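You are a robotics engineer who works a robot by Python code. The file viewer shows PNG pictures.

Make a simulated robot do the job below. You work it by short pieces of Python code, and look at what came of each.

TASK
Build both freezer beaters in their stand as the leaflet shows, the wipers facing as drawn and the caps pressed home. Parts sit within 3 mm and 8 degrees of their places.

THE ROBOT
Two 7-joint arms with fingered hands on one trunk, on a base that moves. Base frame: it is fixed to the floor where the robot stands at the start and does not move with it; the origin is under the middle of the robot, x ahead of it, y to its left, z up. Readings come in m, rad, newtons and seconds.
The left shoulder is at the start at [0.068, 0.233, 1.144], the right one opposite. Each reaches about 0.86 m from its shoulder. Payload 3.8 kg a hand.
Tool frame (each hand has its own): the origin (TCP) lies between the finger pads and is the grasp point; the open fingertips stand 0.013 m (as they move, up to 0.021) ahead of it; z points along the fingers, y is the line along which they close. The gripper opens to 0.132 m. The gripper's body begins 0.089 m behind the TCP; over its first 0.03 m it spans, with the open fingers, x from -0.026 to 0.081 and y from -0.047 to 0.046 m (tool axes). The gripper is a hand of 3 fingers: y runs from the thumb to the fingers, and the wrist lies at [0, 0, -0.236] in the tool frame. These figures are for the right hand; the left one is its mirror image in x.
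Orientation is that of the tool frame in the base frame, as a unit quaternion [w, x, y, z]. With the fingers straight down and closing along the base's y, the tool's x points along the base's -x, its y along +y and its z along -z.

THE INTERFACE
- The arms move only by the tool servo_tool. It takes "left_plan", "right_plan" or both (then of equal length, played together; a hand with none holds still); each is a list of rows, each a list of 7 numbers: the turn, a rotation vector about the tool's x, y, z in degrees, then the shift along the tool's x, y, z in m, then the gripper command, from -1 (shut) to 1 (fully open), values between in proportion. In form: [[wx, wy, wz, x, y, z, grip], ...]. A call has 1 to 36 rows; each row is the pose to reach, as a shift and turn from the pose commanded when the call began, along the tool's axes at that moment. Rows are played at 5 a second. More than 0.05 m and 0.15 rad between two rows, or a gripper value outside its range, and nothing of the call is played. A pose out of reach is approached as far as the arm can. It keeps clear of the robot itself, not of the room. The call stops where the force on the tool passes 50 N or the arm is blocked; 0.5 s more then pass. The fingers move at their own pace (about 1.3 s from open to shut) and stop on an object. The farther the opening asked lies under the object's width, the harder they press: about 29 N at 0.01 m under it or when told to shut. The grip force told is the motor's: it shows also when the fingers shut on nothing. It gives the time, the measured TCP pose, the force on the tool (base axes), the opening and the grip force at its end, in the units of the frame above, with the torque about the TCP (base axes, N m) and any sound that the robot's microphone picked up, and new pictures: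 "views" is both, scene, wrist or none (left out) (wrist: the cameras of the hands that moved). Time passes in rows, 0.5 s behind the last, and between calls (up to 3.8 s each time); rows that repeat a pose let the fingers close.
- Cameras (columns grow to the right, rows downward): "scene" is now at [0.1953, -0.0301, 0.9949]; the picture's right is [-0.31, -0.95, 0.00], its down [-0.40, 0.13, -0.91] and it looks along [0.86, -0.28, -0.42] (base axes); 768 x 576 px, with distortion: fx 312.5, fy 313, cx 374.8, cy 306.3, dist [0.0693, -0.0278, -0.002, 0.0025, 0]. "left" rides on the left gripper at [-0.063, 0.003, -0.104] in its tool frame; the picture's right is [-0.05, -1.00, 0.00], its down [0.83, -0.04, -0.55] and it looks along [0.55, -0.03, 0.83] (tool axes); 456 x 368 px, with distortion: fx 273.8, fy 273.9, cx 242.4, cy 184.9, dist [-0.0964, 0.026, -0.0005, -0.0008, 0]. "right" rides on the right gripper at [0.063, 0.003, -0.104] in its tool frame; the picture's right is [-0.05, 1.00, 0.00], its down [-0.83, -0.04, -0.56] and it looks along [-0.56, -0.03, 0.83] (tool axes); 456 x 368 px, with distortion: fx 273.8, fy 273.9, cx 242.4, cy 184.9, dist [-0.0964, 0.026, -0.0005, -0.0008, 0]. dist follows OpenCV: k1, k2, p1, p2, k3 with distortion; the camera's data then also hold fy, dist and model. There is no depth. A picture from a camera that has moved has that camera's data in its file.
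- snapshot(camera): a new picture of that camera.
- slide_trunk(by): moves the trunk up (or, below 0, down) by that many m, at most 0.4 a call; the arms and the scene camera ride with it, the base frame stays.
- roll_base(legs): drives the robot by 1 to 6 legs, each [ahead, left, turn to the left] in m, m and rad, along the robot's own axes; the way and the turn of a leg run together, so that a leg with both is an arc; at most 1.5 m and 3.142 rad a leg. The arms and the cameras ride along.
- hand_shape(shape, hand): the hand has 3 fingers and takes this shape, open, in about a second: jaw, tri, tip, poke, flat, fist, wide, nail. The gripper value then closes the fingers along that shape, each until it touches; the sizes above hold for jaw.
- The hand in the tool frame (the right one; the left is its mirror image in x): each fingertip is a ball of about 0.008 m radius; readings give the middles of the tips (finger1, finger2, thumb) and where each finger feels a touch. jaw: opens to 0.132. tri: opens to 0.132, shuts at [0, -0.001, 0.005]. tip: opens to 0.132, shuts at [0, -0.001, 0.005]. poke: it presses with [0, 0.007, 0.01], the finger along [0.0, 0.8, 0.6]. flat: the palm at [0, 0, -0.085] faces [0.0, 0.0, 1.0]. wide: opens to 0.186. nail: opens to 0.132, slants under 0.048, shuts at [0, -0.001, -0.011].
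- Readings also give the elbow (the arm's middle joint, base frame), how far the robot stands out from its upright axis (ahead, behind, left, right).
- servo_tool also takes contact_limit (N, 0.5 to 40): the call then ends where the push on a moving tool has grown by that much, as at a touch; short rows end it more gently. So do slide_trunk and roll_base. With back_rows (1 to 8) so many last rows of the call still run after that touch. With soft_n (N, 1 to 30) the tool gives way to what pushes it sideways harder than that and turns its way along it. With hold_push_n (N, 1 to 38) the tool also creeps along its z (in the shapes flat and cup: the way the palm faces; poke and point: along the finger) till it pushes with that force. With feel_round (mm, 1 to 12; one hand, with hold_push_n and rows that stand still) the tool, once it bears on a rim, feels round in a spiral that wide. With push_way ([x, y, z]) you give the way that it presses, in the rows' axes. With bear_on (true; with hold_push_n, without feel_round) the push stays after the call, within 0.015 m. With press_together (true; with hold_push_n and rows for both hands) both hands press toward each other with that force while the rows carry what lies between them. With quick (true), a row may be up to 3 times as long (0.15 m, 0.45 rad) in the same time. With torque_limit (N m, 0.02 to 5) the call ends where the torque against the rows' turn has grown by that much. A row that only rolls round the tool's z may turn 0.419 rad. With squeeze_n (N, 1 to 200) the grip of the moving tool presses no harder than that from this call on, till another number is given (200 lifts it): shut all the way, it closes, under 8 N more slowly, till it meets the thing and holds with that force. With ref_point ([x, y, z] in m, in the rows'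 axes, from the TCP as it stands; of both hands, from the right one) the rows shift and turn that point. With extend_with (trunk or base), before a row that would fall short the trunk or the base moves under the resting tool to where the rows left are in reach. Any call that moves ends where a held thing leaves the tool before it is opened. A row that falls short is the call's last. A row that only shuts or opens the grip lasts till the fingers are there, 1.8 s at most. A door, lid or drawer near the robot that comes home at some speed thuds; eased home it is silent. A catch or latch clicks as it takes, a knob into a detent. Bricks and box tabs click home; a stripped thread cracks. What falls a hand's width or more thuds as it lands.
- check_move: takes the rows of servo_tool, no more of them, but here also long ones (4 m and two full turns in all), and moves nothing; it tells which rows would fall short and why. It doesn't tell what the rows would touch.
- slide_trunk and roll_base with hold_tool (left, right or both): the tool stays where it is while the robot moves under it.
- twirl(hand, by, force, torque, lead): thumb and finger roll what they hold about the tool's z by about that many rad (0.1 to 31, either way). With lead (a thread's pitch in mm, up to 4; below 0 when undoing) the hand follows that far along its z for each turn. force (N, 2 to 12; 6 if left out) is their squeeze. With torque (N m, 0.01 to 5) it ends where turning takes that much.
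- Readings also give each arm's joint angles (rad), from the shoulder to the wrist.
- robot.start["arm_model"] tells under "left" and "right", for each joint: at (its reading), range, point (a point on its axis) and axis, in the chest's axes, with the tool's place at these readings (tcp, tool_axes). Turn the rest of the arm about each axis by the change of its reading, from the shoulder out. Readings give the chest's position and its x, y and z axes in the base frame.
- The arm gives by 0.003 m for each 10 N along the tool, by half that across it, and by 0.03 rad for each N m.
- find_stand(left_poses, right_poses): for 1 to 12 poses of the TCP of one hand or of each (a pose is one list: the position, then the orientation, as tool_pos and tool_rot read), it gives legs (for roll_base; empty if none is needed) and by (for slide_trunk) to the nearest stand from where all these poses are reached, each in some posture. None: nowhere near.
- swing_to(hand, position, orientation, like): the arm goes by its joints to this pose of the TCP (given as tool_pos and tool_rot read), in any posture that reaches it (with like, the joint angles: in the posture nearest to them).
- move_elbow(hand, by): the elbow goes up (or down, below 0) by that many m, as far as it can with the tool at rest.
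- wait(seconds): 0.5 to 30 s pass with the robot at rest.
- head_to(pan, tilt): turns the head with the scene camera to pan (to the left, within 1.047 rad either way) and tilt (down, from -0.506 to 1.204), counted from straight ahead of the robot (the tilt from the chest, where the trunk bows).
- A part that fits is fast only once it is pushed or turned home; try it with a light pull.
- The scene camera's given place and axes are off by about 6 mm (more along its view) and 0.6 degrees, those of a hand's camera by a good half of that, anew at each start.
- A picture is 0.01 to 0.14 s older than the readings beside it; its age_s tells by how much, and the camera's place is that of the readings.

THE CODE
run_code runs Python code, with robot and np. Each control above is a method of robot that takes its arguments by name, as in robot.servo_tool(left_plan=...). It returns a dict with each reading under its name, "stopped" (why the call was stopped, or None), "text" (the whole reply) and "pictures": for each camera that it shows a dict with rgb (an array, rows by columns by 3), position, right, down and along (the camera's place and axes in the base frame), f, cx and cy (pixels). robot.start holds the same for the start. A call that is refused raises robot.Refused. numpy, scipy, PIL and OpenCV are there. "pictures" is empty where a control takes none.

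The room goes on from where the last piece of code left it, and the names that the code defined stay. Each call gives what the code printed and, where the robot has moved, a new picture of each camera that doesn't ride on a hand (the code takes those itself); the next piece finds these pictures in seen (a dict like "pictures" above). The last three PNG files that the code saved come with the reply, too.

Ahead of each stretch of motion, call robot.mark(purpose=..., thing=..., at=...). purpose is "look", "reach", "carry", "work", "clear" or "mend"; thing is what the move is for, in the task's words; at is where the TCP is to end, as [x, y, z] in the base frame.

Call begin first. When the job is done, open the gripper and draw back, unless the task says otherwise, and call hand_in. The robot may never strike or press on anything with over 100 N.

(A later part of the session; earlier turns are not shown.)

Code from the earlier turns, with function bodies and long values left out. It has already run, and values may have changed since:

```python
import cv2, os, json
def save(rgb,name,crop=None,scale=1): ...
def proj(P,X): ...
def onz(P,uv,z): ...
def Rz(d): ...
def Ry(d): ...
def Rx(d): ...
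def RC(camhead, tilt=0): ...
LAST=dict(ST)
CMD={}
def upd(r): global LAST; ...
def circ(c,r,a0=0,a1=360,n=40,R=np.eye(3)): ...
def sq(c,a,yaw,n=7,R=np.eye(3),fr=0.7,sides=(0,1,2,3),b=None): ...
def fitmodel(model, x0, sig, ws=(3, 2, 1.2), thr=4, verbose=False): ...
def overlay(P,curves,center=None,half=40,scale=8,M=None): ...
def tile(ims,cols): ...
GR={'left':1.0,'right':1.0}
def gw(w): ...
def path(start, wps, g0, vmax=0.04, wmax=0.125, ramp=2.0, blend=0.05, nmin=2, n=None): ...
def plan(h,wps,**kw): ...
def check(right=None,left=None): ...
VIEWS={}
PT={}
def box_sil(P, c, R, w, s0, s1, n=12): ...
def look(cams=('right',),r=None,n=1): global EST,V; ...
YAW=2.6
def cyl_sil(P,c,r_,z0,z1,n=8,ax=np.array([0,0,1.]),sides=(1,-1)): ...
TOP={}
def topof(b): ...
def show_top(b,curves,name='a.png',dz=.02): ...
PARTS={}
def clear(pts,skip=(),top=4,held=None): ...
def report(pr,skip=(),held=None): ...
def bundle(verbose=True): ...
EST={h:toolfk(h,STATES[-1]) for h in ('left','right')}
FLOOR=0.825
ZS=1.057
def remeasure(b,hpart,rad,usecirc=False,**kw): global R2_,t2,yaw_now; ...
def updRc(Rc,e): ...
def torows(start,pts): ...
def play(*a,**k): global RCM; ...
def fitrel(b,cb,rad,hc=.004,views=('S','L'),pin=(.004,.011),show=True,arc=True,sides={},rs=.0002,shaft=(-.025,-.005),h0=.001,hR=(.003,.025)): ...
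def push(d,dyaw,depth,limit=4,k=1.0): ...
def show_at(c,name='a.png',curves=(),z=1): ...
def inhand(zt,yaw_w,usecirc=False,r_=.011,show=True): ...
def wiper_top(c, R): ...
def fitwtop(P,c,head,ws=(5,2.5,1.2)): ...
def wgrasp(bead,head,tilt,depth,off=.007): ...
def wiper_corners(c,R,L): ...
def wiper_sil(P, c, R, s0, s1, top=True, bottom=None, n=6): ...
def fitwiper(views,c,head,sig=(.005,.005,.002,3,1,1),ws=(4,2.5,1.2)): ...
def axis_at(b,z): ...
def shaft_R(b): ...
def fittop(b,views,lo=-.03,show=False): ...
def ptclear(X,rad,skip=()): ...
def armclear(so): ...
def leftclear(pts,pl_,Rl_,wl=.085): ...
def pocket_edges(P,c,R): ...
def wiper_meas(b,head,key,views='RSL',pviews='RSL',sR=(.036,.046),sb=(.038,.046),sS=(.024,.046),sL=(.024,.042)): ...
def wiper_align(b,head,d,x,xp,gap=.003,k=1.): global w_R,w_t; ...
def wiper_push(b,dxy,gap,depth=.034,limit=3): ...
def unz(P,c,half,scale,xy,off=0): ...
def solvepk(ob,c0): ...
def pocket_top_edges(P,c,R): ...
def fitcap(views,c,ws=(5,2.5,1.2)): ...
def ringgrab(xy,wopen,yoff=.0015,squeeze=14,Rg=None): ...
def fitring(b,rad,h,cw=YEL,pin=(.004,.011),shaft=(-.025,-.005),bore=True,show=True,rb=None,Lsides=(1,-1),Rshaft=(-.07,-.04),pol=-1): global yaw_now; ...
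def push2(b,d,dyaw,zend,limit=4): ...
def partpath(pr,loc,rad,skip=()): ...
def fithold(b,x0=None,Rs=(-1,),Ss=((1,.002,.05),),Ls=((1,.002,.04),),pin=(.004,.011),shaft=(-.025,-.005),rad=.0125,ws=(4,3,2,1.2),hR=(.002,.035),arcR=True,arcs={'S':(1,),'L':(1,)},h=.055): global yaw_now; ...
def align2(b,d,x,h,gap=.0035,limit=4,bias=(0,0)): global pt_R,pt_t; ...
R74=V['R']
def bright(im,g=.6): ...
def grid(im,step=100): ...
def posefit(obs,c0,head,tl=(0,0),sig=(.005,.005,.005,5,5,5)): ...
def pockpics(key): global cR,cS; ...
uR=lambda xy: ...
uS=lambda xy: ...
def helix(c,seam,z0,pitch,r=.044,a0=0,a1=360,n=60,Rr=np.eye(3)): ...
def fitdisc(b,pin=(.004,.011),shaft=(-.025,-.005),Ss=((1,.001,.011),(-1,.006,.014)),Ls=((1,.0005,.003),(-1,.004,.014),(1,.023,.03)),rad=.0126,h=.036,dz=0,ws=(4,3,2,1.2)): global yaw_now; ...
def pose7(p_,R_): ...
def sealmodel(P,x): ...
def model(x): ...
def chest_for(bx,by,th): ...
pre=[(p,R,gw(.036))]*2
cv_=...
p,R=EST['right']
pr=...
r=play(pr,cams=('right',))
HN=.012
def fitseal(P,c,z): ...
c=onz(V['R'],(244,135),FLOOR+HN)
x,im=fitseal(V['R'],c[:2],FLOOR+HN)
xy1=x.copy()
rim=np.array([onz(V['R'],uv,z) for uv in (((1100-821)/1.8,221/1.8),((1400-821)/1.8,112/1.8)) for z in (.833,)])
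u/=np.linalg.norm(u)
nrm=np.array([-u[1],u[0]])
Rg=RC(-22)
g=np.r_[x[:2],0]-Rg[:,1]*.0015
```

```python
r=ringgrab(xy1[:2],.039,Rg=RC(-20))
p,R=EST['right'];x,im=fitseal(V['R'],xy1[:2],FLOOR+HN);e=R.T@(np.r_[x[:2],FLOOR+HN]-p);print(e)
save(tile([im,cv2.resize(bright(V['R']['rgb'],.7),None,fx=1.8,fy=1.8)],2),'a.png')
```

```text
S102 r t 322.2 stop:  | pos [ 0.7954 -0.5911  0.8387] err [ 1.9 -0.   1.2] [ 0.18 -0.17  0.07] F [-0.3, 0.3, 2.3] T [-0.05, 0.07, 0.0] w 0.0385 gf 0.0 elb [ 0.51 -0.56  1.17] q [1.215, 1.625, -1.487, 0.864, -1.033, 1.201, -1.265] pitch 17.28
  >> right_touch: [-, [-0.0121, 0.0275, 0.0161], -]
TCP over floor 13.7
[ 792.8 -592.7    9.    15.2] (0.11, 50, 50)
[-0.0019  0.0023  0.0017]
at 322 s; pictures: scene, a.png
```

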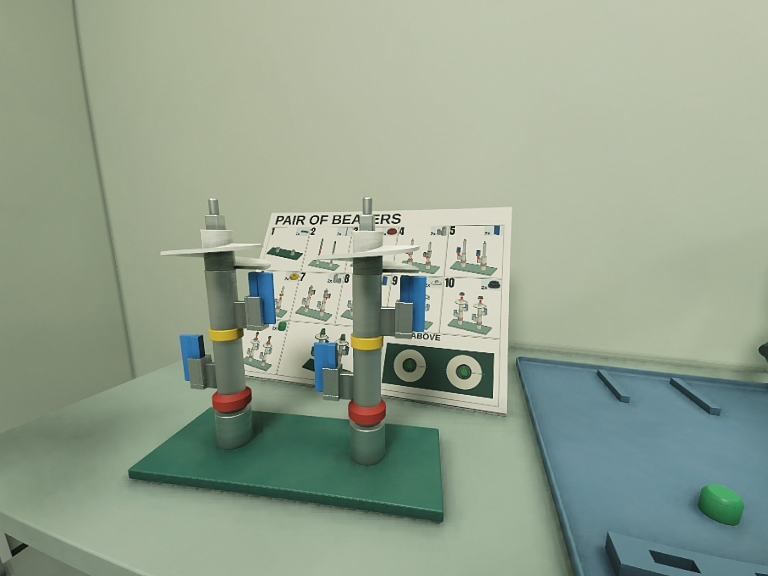

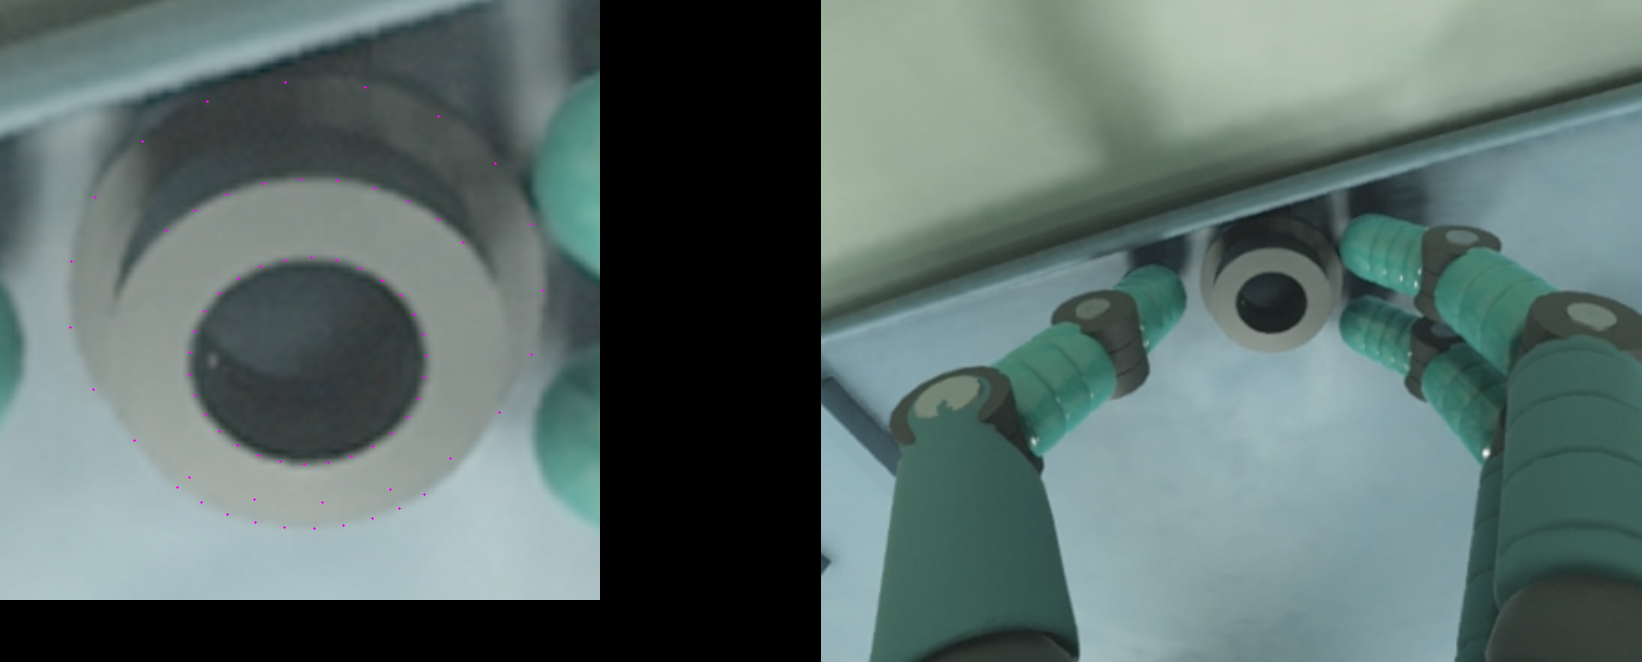

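```python
p,R=EST['right'];p1=p+[0,0,.0012]+R[:,0]*-.0007
r=play([(p1,R,gw(.039))]+[(p1,R,-1)]*3,squeeze_n=14)
p,R=EST['right'];x,im=fitseal(V['R'],x[:2],FLOOR+HN);pt_t=R.T@(np.r_[x[:2],FLOOR+HN]-p);pt_R=R.T@Rz(YAW);print(pt_t,LAST['right_fingertips'])
save(tile([im,cv2.resize(bright(V['R']['rgb'],.7),None,fx=1.8,fy=1.8)],2),'a.png')
```

```text
S103 r t 324.1 stop:  | pos [ 0.7949 -0.5919  0.8395] err [ 0.1 -1.  -0.4] [-0.19  0.08  0.05] F [-0.3, -0.3, 2.3] T [-0.02, -0.03, -0.01] w 0.0237 gf 11.3 elb [ 0.51 -0.56  1.17] q [1.216, 1.627, -1.487, 0.866, -1.037, 1.203, -1.264] pitch 17.29
  >> right_mean force: [0.01, -0.18, 2.43] | right_touch: [[0.0081, 0.0176, 0.0121], [-0.0092, 0.018, 0.0121], [0.0005, -0.0136, 0.006]]
[ 792.2 -593.2    9.    15.2] (0.16, 50, 50)
[-0.0021  0.0022  0.0025] [[0.0119, 0.02, 0.0046], [-0.011, 0.021, 0.0042], [-0.0003, -0.0195, 0.003]]
at 324 s; pictures: scene, a.png
```

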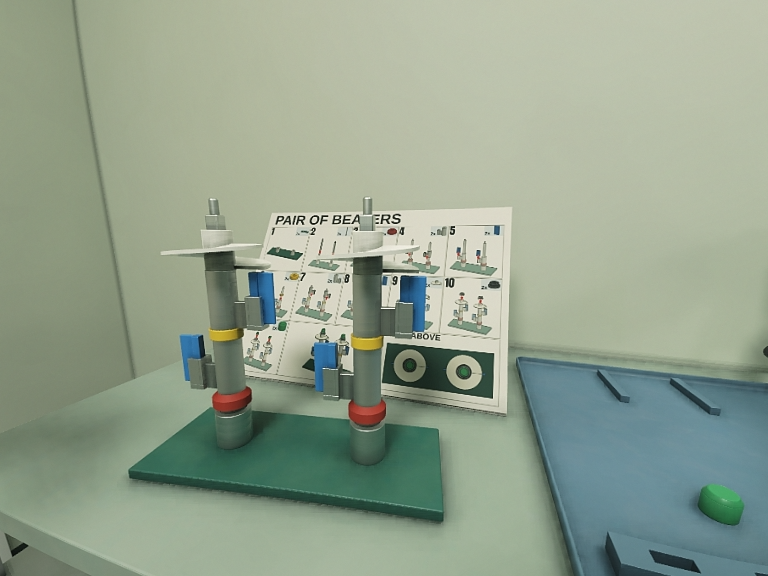

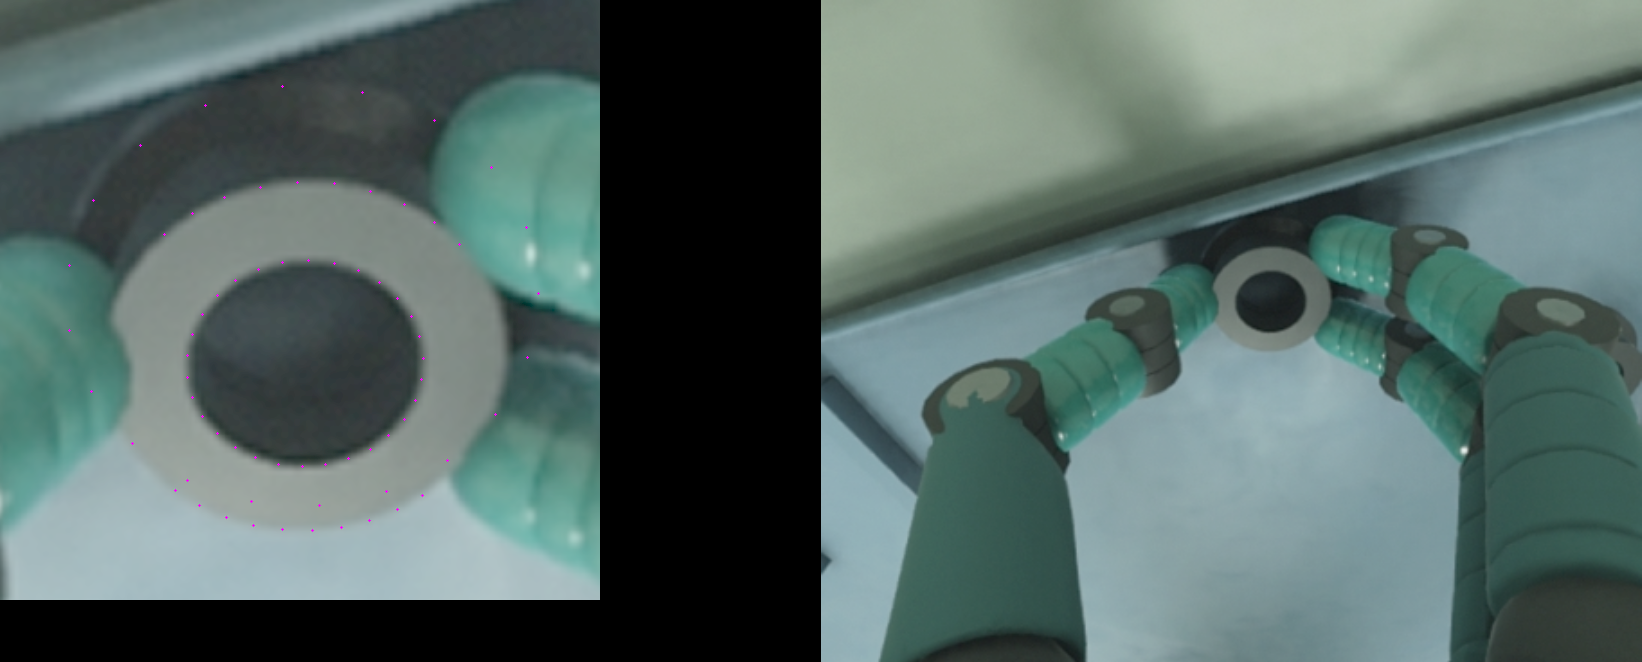

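```python
PARTS.pop('k1')
def carry_round(b,hpart,Re,gap=.007,lift=.05,ramp=3):
    p,R=EST['right'];pe=topof(b)+[0,0,.0145+gap+hpart]-Re@pt_t;zc=pe[2]+.016
    w=[(p+[0,0,lift],R,-1),([.56,-.14,zc],Re,-1),(np.r_[pe[0],pe[1]-(.03 if b=='bL' else .015),zc],Re,-1),(pe,Re,-1)]
    pr=path((p,R),w,-1,blend=.05,vmax=.042,ramp=ramp);report(pr,held=.025);return pr
pr=carry_round('bL',HN,RC(-10));print(leftclear(pr,*EST['left']),partpath(pr,[pt_t+[a,b_,.012] for a in (-.019,.019) for b_ in (-.019,.019)],.001))
robot.mark(purpose='carry',thing='black seal',at=[float(PT['bL'][0]),float(PT['bL'][1]),1.058])
r=play(pr,cams=('right','left'))
p,R=EST['right'];ct=p+R@pt_t;cb=ct-[0,0,HN]
show_top('bL',[circ(ct,.015,n=24)[0],circ(ct,.009,n=16)[0],circ(cb,.019,n=30)[0]])
```

```text
rows 24 margins [0.83 0.66 1.08 0.53 1.53 0.19 1.74] err 0.0 elbow z 1.17 1.27 end [ 2.14  0.54 -1.25  1.11 -1.34  1.79  0.2 ]
[('sL', 12, 23), ('sR', 26, 18), ('dLh', 38, 23), ('k2', 44, 0)]
209 [('sL', 18, 80), ('sR', 24, 60), ('dLh', 37, 85)]
S104 r t 329.4 stop:  | pos [0.5478 0.1082 1.0911] err [-0.8  2.1 -1.9] [-0.07 -0.23 -0.19] F [1.0, -0.5, 0.0] T [0.03, -0.03, -0.01] w 0.0221 gf 14.1 elb [ 0.53 -0.18  1.26] q [2.173, 0.543, -1.286, 1.11, -1.306, 1.768, 0.206] pitch 18.0
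  >> right_touch: [[0.0067, 0.0184, 0.0113], [-0.0074, 0.0168, 0.0102], [0.0002, -0.014, 0.0049]]
at 329 s; pictures: scene, a.png
```

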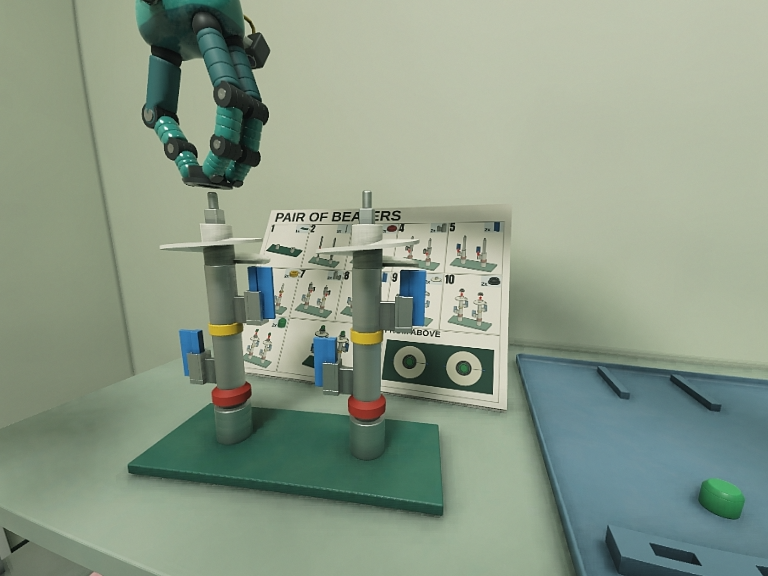

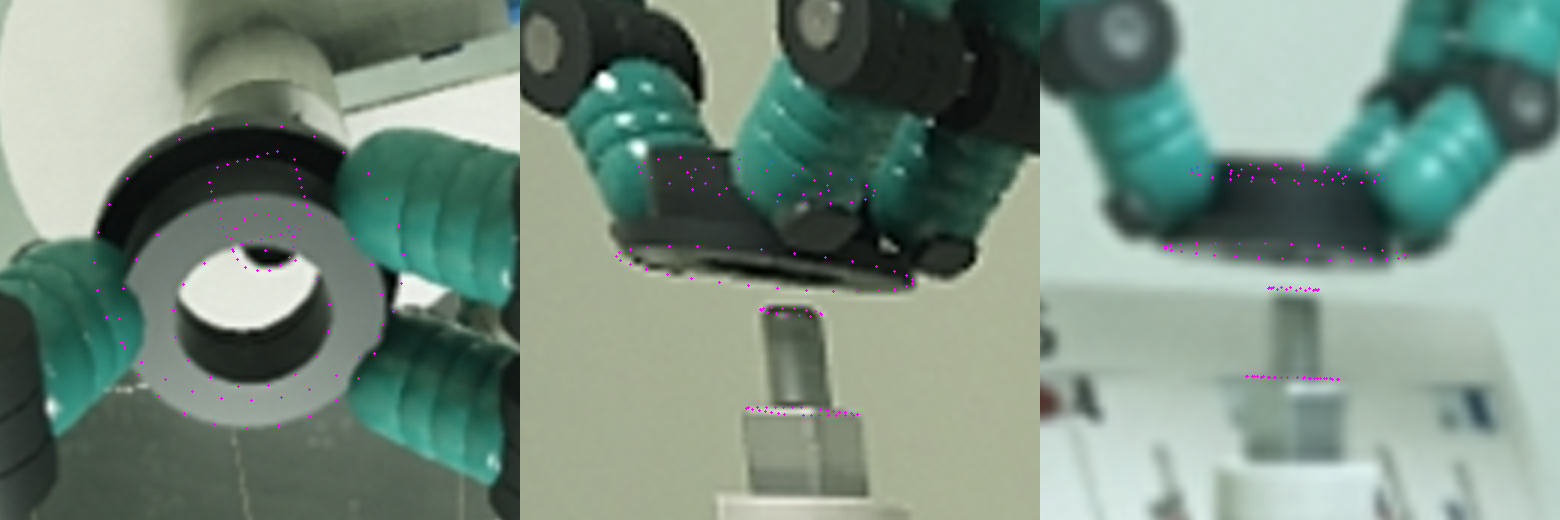

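```python
def fitseal2(b,pin=(.004,.011),shaft=(-.011,-.003),tl=(0,0),pinR=True,ws=(3,2,1.2)):
    p,R=EST['right'];ct=p+R@pt_t;T=topof(b);h=HN
    def model(x):
        c=np.array(x[:3]);Rr=Rx(x[3])@Ry(x[4]);t=np.r_[x[6:8],ZS];top=c+Rr[:,2]*h;o=[]
        P=V['R'];hd=np.degrees(np.arctan2(*(c-P['position'])[1::-1]))
        o+=[(P,circ(top,.009,hd-70,hd+70,12,Rr),1),(P,circ(top,.009,hd+110,hd+250,12,Rr),0),(P,circ(top,.0151,hd-45,hd+45,10,Rr),0),(P,circ(top,.0151,hd+135,hd+225,10,Rr),-1),(P,circ(c,.019,hd+135,hd+225,12,Rr),1)]
        for k in 'SL':
            P=V[k];hd=np.degrees(np.arctan2(*(c-P['position'])[1::-1]))
            below=P['position'][2]<c[2];a0=hd if below else hd+180
            X,Tt,N=circ(c,.019,a0-80,a0+80,30,Rr);N=N*.2-Rr[:,2]
            u=np.cross([0,0,1.],c-P['position']);lat=(X-c)@u/np.linalg.norm(u)/.019;m=(np.abs(lat)>.35)&(np.abs(lat)<.8)
            o.append((P,(X[m],Tt[m],N[m]),1))
            if k=='S': o+=[(P,e,1) for e in cyl_sil(P,c,.019,.0007,.0023,3,Rr[:,2],(1,))]
            if pin: o+=[(P,e,0) for e in cyl_sil(P,t,.004,pin[0],pin[1],6)]
            if shaft: o+=[(P,e,0) for e in box_sil(P,t,Rz(YAW),.01175,shaft[0],shaft[1],6)]
        return o
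    cb=ct-[0,0,h]
    x,info=fitmodel(model,[*cb,*tl,YAW,*T[:2]],[.003,.003,.003,3,3,1,.003,.003],ws=ws,thr=2)
    d=np.r_[x[:2]-x[6:8],x[2]-ZS]
    print('part-pin mm',np.round(d*1e3,2),'tilt',np.round(x[3:5],1),'pin-known',np.round((x[6:8]-T[:2])*1e3,2),'fit-guess',np.round((x[:3]-cb)*1e3,2),info)
    md=model(x);t=np.r_[x[6:8],ZS]
    save(tile([bright(overlay(V[k],[m[1][0] for m in md if m[0] is V[k]]+([circ(t+[0,0,.014],.004,n=16)[0]] if k=='R' else []),center=proj(V[k],T+[0,0,.012])[0],half=h_,scale=s_),.75)[::d_,::d_] for k,h_,s_,d_ in (('R',58,5,1),('S',32.3,9,1),('L',26.4,11,-1))],3),'a.png')
    return d,x
d,x=fitseal2('bL')
```

```text
part-pin mm [-0.09  2.77 19.54] tilt [ 3.6 -0.3] pin-known [-0.31 -0.22] fit-guess [ 0.43  0.49 -0.1 ] (0.37, 120, 131)
at 329 s; pictures: a.png
```

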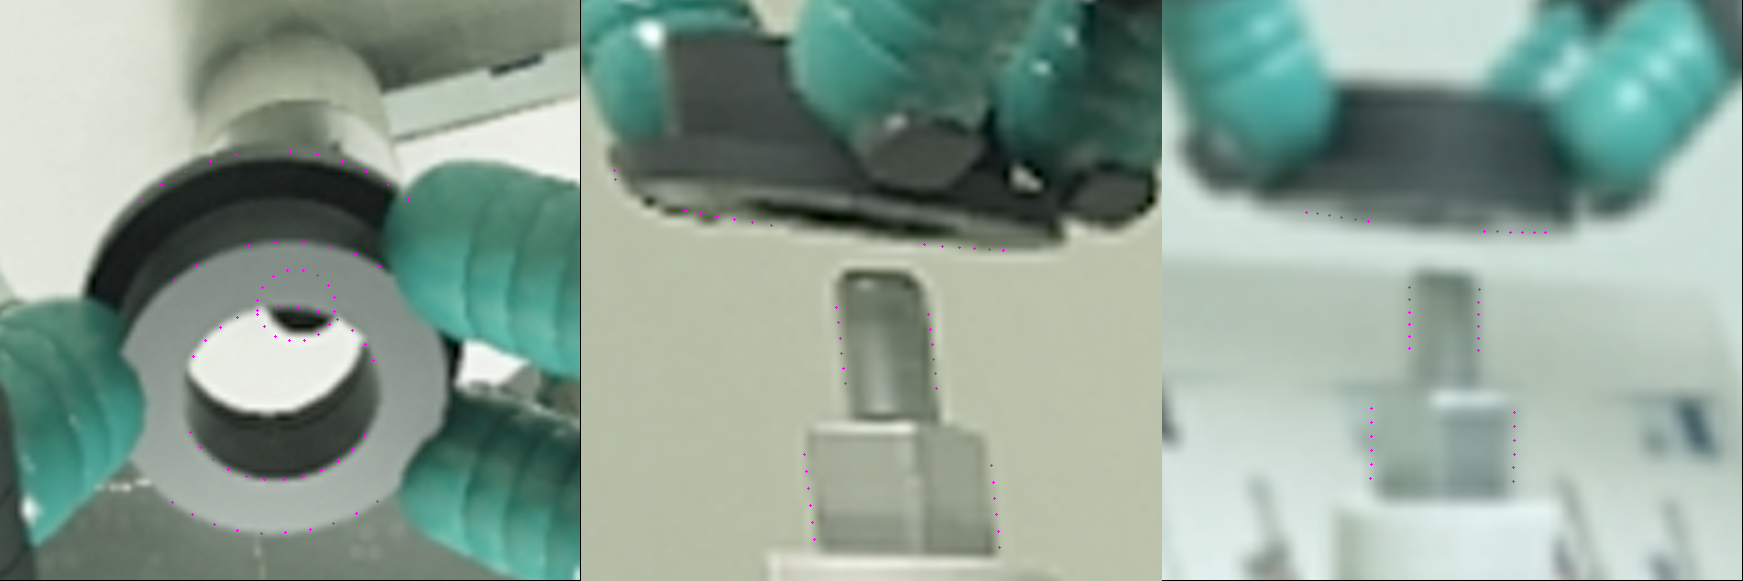

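```python
p,R=EST['right'];pt_R=R.T@Rz(YAW);x[3]*=.9
r=align2('bL',d*[.9,.9,1],x,HN,gap=.003)
d,x=fitseal2('bL',pin=None)
```

```text
S105 r t 330.9 stop:  | pos [0.5464 0.1048 1.0723] err [-1.7 -1.8 -2.2] [-0.1  -0.07  0.38] F [0.5, 0.0, -0.4] T [-0.01, -0.01, 0.02] w 0.0217 gf 13.8 elb [ 0.52 -0.17  1.26] q [2.155, 0.508, -1.309, 1.077, -1.306, 1.796, 0.188] pitch 18.0
  >> right_touch: [[0.0066, 0.0168, 0.0125], [-0.0079, 0.0169, 0.0112], [0.0003, -0.0139, 0.0048]]
part-pin mm [-1.45 -1.15  1.12] tilt [ 0.3 -0.4] pin-known [-0.07 -0.11] fit-guess [0.39 0.45 0.27] (0.44, 101, 107)
at 331 s; pictures: scene, a.png
```

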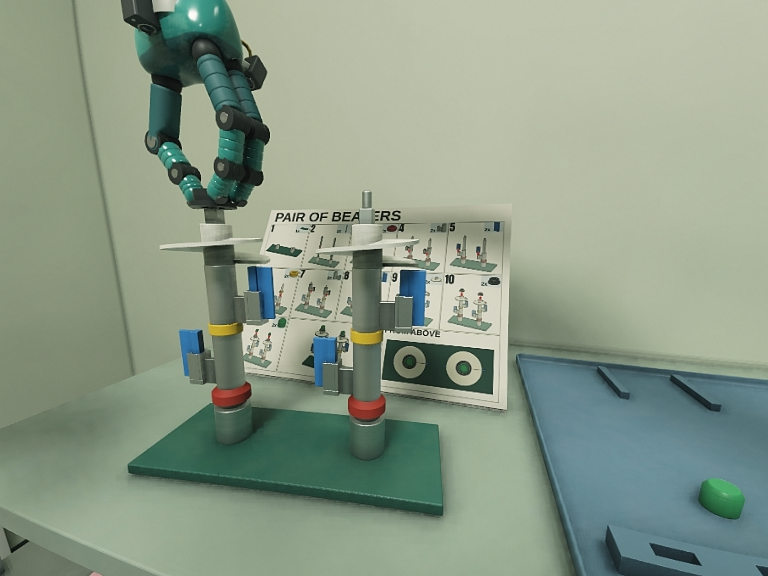

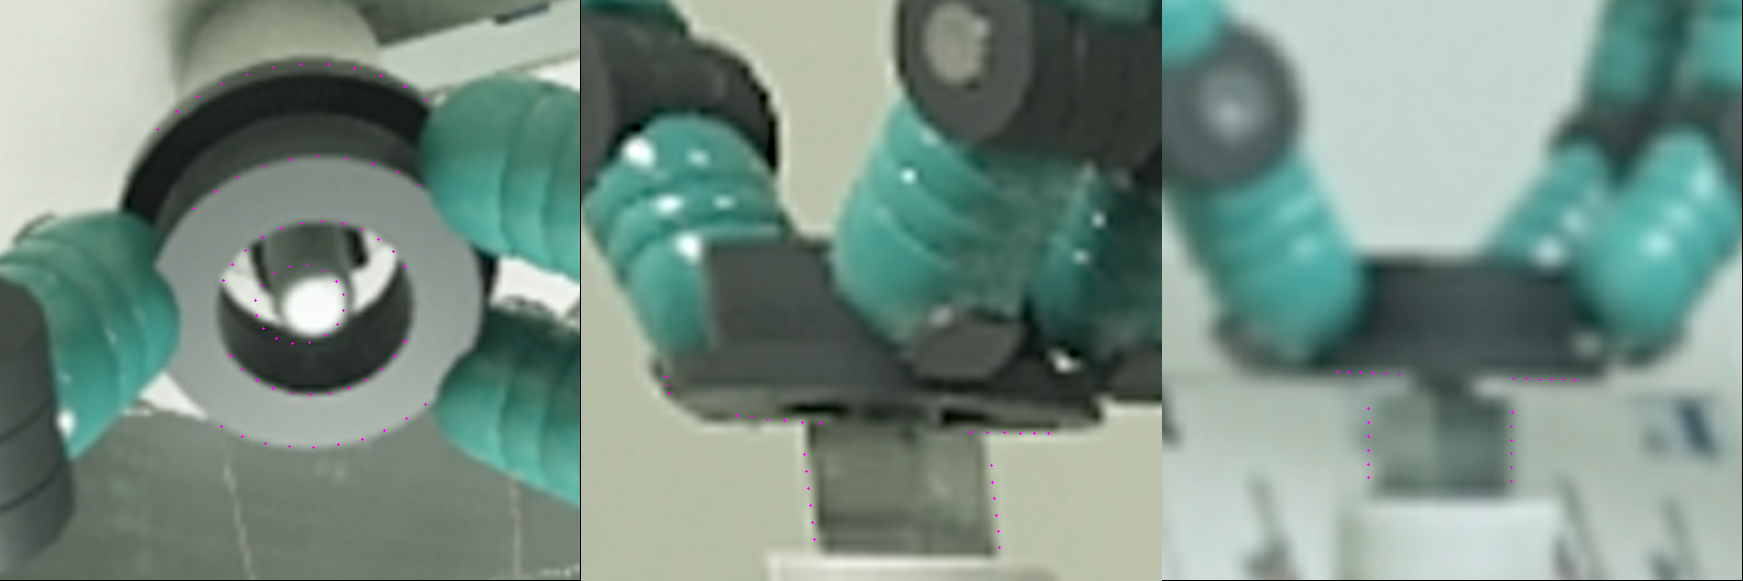

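```python
r=push2('bL',np.array([-.0009,.00015,.0014]),0,1.052)
show_at(np.r_[topof('bL')[:2],1.05],z=.9)
```

```text
S106 r t 333.2 stop: stopped in row 9 (right hand): the force on the tool changed | pos [0.5477 0.1054 1.0584] err [0.6 0.8 6.4] [ 0.1  -0.06  0.01] F [1.0, 0.2, 0.5] T [-0.01, 0.01, 0.02] w 0.0217 gf 13.7 elb [ 0.53 -0.17  1.25] q [2.133, 0.511, -1.316, 1.098, -1.318, 1.772, 0.195] pitch 18.01
  >> right_touch: [[0.0075, 0.0175, 0.0119], [-0.0076, 0.0172, 0.011], [0.0003, -0.0134, 0.0057]]
bottom below shoulder 12.5
at 333 s; pictures: scene, a.png
```

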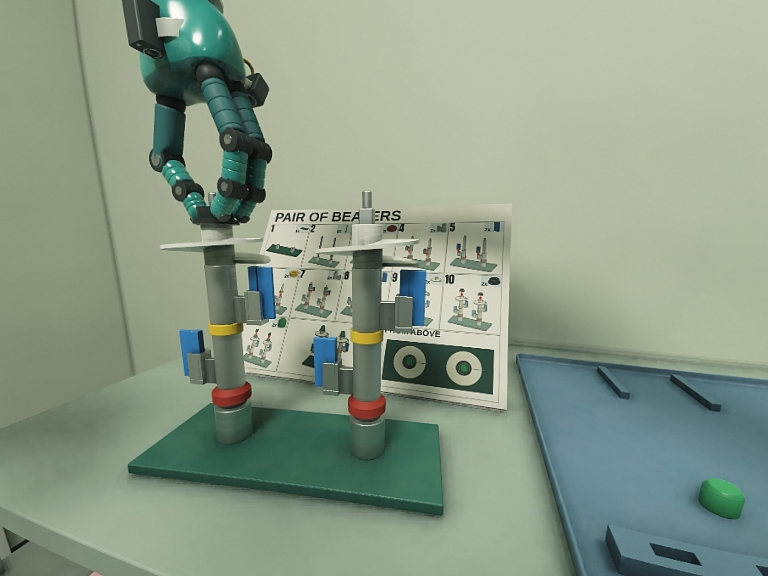

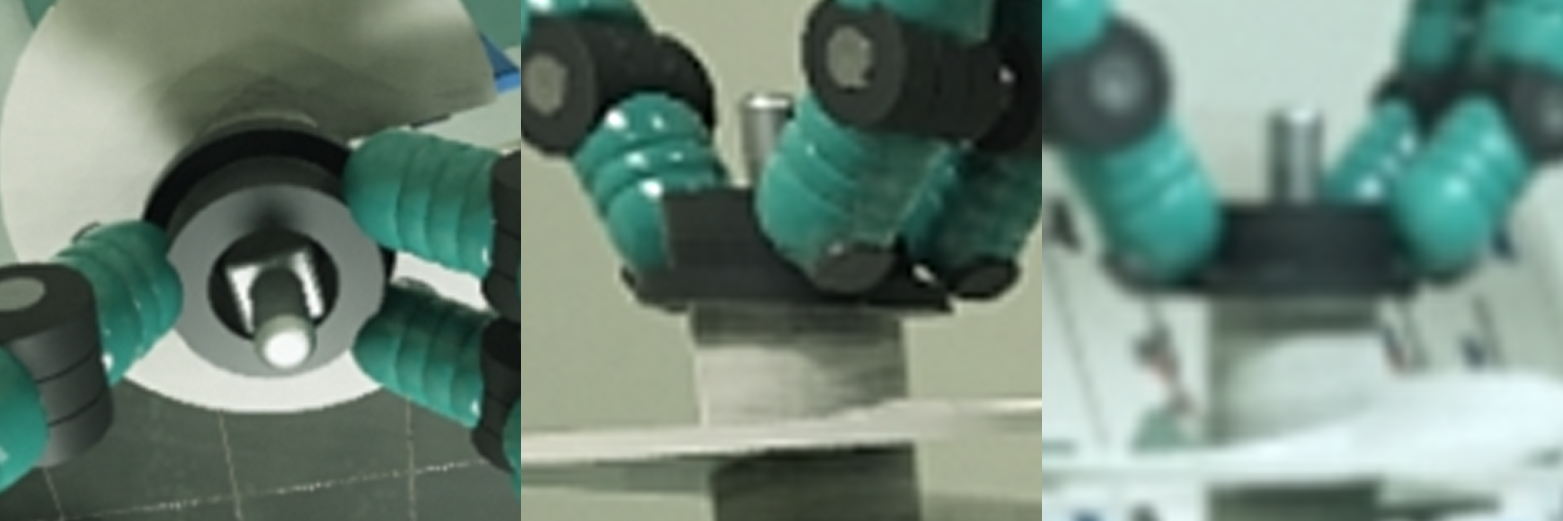

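```python
P=VIEWS['R101'];k2=np.array([.7205,-.6645,FLOOR+HN])
print([np.round(onz(P,uv,.833),4) for uv in ((440,60),(444,110),(447,160))],[np.round(onz(P,uv,.825),4) for uv in ((432,60),(436,110),(438,160))])
cv_=[circ(k2,.015,n=20)[0],circ(k2-[0,0,.009],.019,n=20)[0]]
save(tile([bright(overlay(P,cv_,center=proj(P,k2)[0],half=70,scale=4)),bright(overlay(R74,cv_,center=proj(R74,k2)[0],half=70,scale=4)),bright(overlay(VIEWS['R1'],cv_,center=proj(VIEWS['R1'],k2)[0],half=35,scale=8))],3),'a.png')
```

```text
[array([ 0.7866, -0.6999,  0.833 ]), array([ 0.7579, -0.6999,  0.833 ]), array([ 0.7227, -0.6999,  0.833 ])] [array([ 0.7849, -0.7003,  0.825 ]), array([ 0.7549, -0.6999,  0.825 ]), array([ 0.7185, -0.6987,  0.825 ])]
at 333 s; pictures: a.png
```

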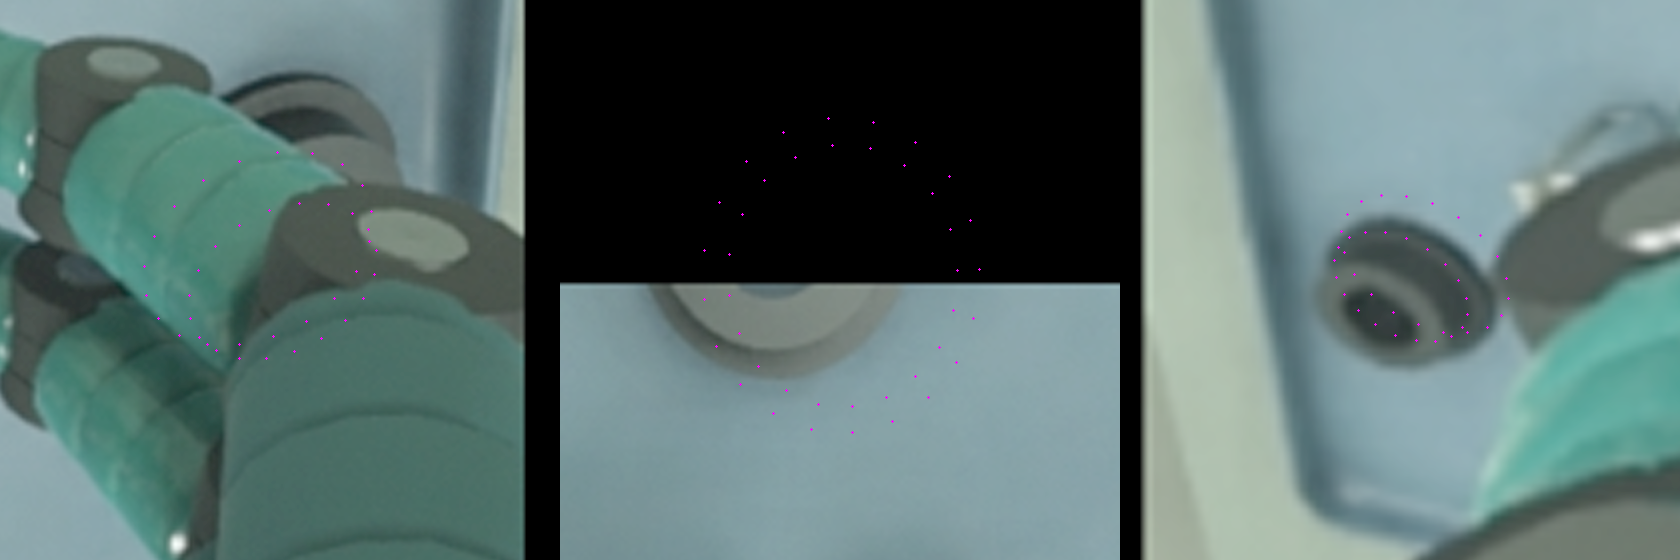

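```python
p,R=EST['right']
PARTS['kL']=(topof('bL')[:2],.019,1.056,1.043);PARTS['k2']=(np.array([.7313,-.669]),.019,.837,0)
pre=[(p,R,gw(.040))]*2
Rg=RC(-92);g=np.r_[.7313,-.669,FLOOR+.0145]-Rg[:,1]*.0015
w=[(np.r_[p[:2],1.085],R,None),(np.r_[p[:2],1.115],R,None),([.555,-.075,1.115],RC(-28),None)]
pr=pre+path((p,R),w+[(g+[0,0,.075],Rg,gw(.040)),(g+[0,0,.03],Rg,gw(.040))],gw(.040),blend=.04,vmax=.045)
report(pr[2:],skip=('k2','kL'));cl=clear(pr,('k2','kL'))
if cl[0][1]>=4:
    robot.mark(purpose='reach',thing='black seal',at=[float(v) for v in g])
    r=play(pr,cams=('right','left'))
    x,im=fitseal(V['R'],[.7313,-.669],FLOOR+HN);xy1=x.copy()
    save(tile([im,cv2.resize(bright(V['R']['rgb'],.8),None,fx=1.8,fy=1.8)],2),'a.png')
    fittop('bR',[V['S'],V['L']],lo=-.011)
```

```text
rows 23 margins [0.76 0.47 0.7  0.49 1.55 0.16 2.35] err 0.0 elbow z 1.21 1.28 end [ 1.43  1.88 -1.86  1.03 -0.87  1.13 -0.16]
[('sL', 12, 0), ('dLh', 18, 0), ('dL', 24, 0), ('sR', 30, 5)]
S107 r t 339.5 stop:  | pos [ 0.7315 -0.67    0.8715] err [-1.3 -0.9  2. ] [0.2  0.19 0.05] F [-0.4, -0.2, 0.3] T [0.02, 0.01, -0.02] w 0.0405 gf 0.0 elb [ 0.47 -0.59  1.22] q [1.363, 1.881, -1.792, 1.033, -0.873, 1.145, -0.168] pitch 18.01
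[ 731.3 -669.3    9.    15.1] (0.14, 50, 50)
bR top [ 0.552 -0.036] off boss mm [1.2 0.4] (0.3, 64, 64)
at 339 s; pictures: scene, a.png
```

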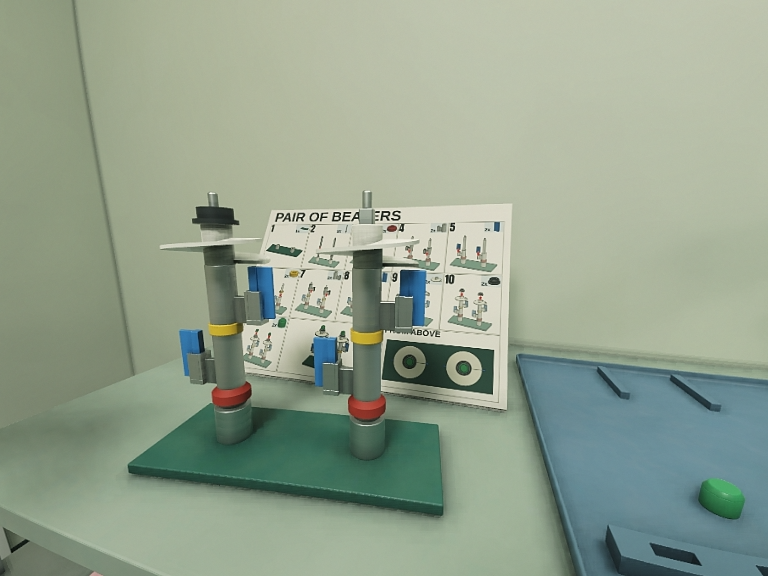

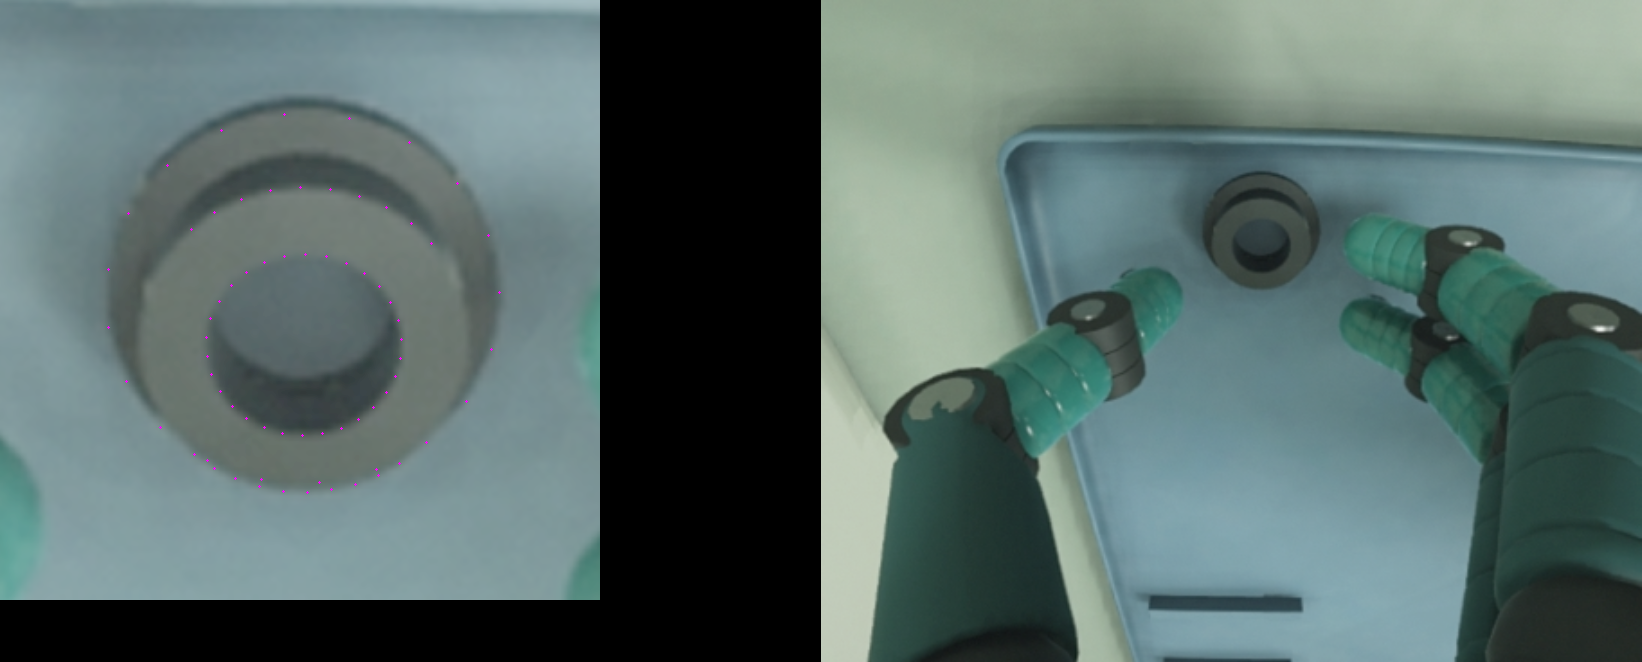

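```python
p,R=EST['right'];Rg=RC(-92);g=np.r_[xy1[:2],FLOOR+.0145]-Rg[:,1]*.0015
pts=plan('right',[(g+[0,0,.012],Rg,gw(.039)),(g,Rg,gw(.039))],vmax=.008,blend=.006,ramp=1.5)
r=play(pts,contact_limit=3)
p,R=EST['right'];x,im=fitseal(V['R'],xy1[:2],FLOOR+HN);e=R.T@(np.r_[x[:2],FLOOR+HN]-p);print(e)
if abs(e[0])<.004 and abs(e[1]-.0015)<.004 and .001<e[2]<.007:
    p1=p+[0,0,.0032-e[2]]
    r=play([(p1,R,gw(.039))]*(abs(.0032-e[2])>.0005)+[(p1,R,-1)]*3,squeeze_n=14)
    p,R=EST['right'];x,im=fitseal(V['R'],x[:2],FLOOR+HN);pt_t=R.T@(np.r_[x[:2],FLOOR+HN]-p);pt_R=R.T@Rz(YAW);print(pt_t,LAST['right_fingertips'])
save(tile([im,cv2.resize(bright(V['R']['rgb'],.7),None,fx=1.8,fy=1.8)],2),'a.png')
```

```text
S108 r t 341.3 stop:  | pos [ 0.7348 -0.6674  0.8392] err [ 2.   2.  -0.3] [-0.27 -0.02  0.03] F [0.0, -0.5, -0.4] T [-0.01, 0.0, 0.01] w 0.0395 gf 0.2 elb [ 0.47 -0.59  1.2 ] q [1.3, 1.824, -1.813, 1.016, -0.82, 1.065, -0.18] pitch 18.01
[ 731.5 -668.4    9.    15.2] (0.13, 50, 50)
[0.0011 0.0033 0.0022]
Traceback (most recent call last):
  File "code176", line 8, in <module>
    r=play([(p1,R,gw(.039))]*(abs(.0032-e[2])>.0005)+[(p1,R,-1)]*3,squeeze_n=14)
           ~~~~~~~~~~~~~~~~~^^~~~~~~~~~~~~~~~~~~~~~~
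TypeError: can't multiply sequence by non-int of type 'numpy.bool'
at 341 s; pictures: scene
```

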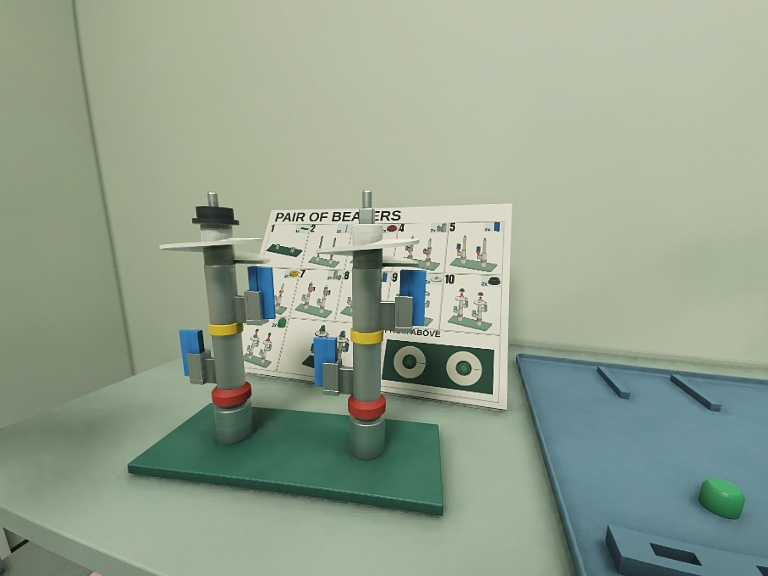

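```python
p1=p+[0,0,.0007]+R[:,1]*.001
r=play([(p1,R,-1)]*3,squeeze_n=14)
p,R=EST['right'];x,im=fitseal(V['R'],x[:2],FLOOR+HN);pt_t=R.T@(np.r_[x[:2],FLOOR+HN]-p);pt_R=R.T@Rz(YAW);print(pt_t,LAST['right_fingertips'])
save(tile([im,cv2.resize(bright(V['R']['rgb'],.7),None,fx=1.8,fy=1.8)],2),'a.png')
```

```text
S109 r t 342.4 stop:  | pos [ 0.7333 -0.6683  0.8401] err [-0.5 -1.   0.2] [-0.05  0.03  0.01] F [-0.4, 0.2, 1.7] T [-0.03, 0.01, -0.02] w 0.0252 gf 4.9 elb [ 0.48 -0.59  1.2 ] q [1.3, 1.829, -1.813, 1.021, -0.822, 1.065, -0.18] pitch 18.0
  >> right_mean force: [-0.08, -0.39, 0.79] | right_touch: [[0.0097, 0.0174, 0.0109], [-0.0084, 0.0148, 0.0107], [0.0009, -0.0153, 0.007]]
[ 732.8 -668.8    9.1   15.2] (0.12, 50, 50)
[0.0004 0.0005 0.0031] [[0.0121, 0.0214, 0.0052], [-0.0124, 0.019, 0.0045], [0.0001, -0.0218, 0.0044]]
at 342 s; pictures: scene, a.png
```

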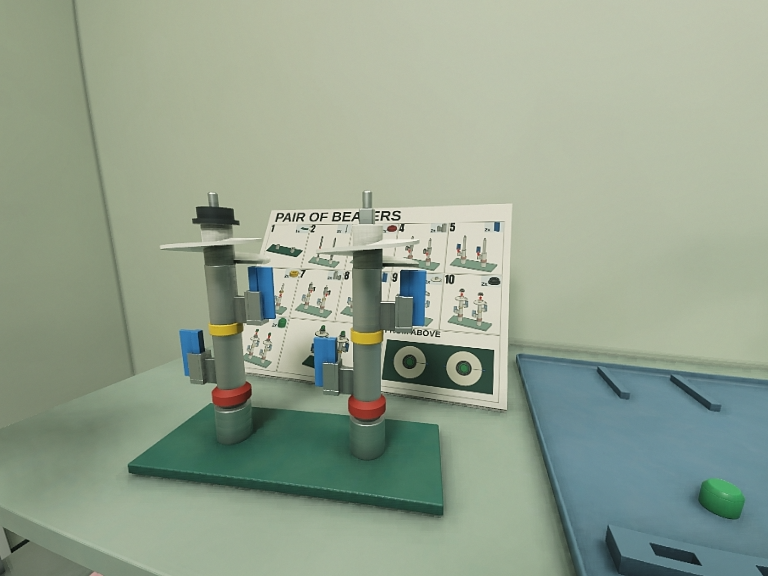

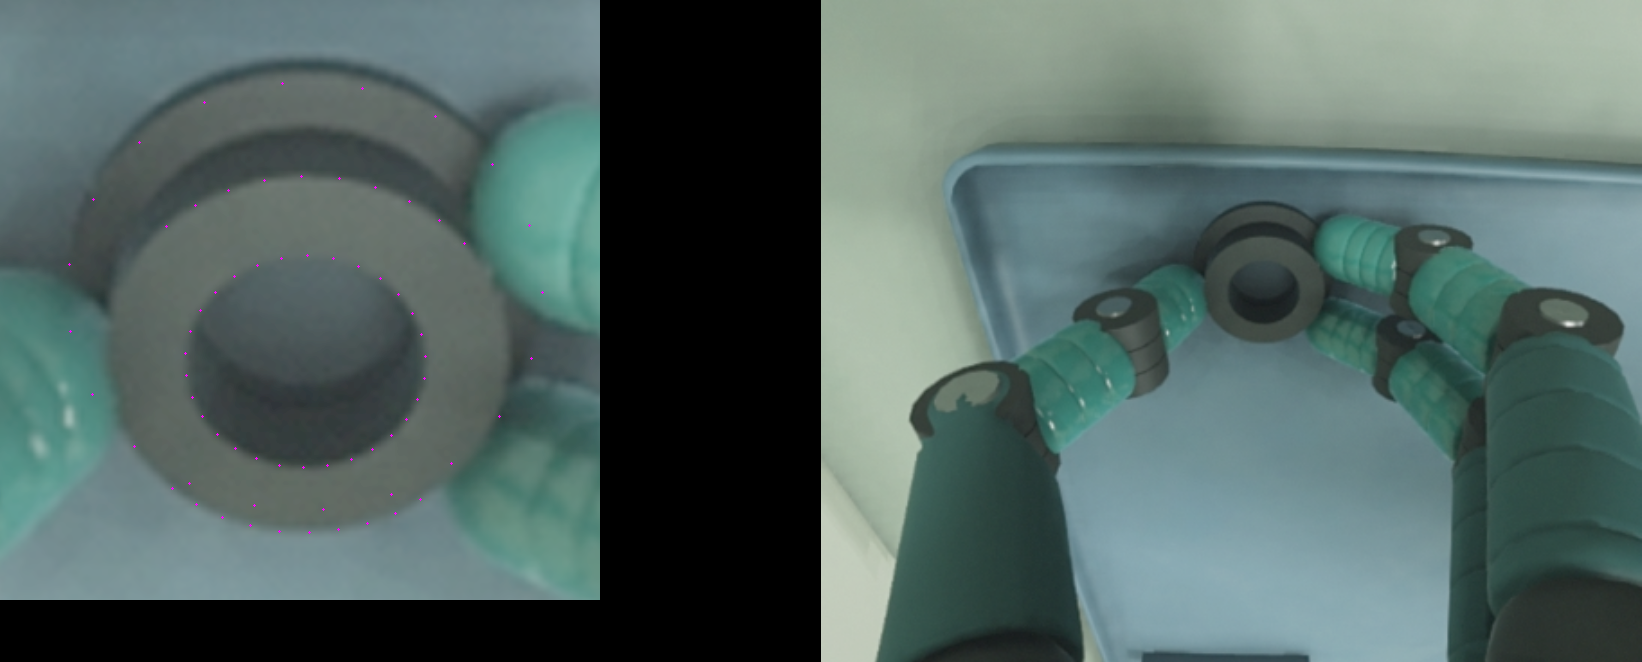

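```python
PARTS.pop('k2')
p,R=EST['right'];pr=[(p,R,-1)]*2+carry_round('bR',HN,RC(-70))
robot.mark(purpose='carry',thing='black seal',at=[float(PT['bR'][0]),float(PT['bR'][1]),1.058])
r=play(pr,cams=('right','left'))
p,R=EST['right'];ct=p+R@pt_t;x,im=fitseal(V['R'],ct[:2],ct[2]);pt_t=R.T@(np.r_[x[:2],ct[2]]-p);print(pt_t)
d,x=fitseal2('bR',ws=(4,3,2,1.2))
```

```text
rows 21 margins [0.9  0.46 0.76 0.46 1.6  0.19 1.62] err 0.0 elbow z 1.21 1.26 end [ 2.06  1.   -1.18  1.7  -1.23  1.78  1.39]
[('sR', 14, 20), ('dRh', 38, 20), ('dR', 50, 20), ('UhR', 74, 20)]
S110 r t 347.4 stop:  | pos [ 0.5564 -0.0362  1.0894] err [ 4.1 -0.8 -4.1] [ 0.11  0.09 -0.24] F [0.2, 0.1, -0.3] T [-0.04, 0.0, 0.02] w 0.023 gf 10.0 elb [ 0.57 -0.33  1.26] q [2.037, 0.998, -1.18, 1.693, -1.244, 1.777, 1.381] pitch 17.78
  >> right_touch: [[0.0074, 0.0158, 0.0094], [-0.0072, 0.0165, 0.0125], [0.0012, -0.0152, 0.0052]]
[555.6 -37.1   8.6  15.2] (0.64, 36, 50)
[0.0005 0.001  0.0031]
part-pin mm [ 4.17 -2.01 18.56] tilt [ 0.2 -1.8] pin-known [0.27 0.07] fit-guess [ 0.83 -0.87  1.19] (0.38, 126, 131)
at 347 s; pictures: scene, a.png
```

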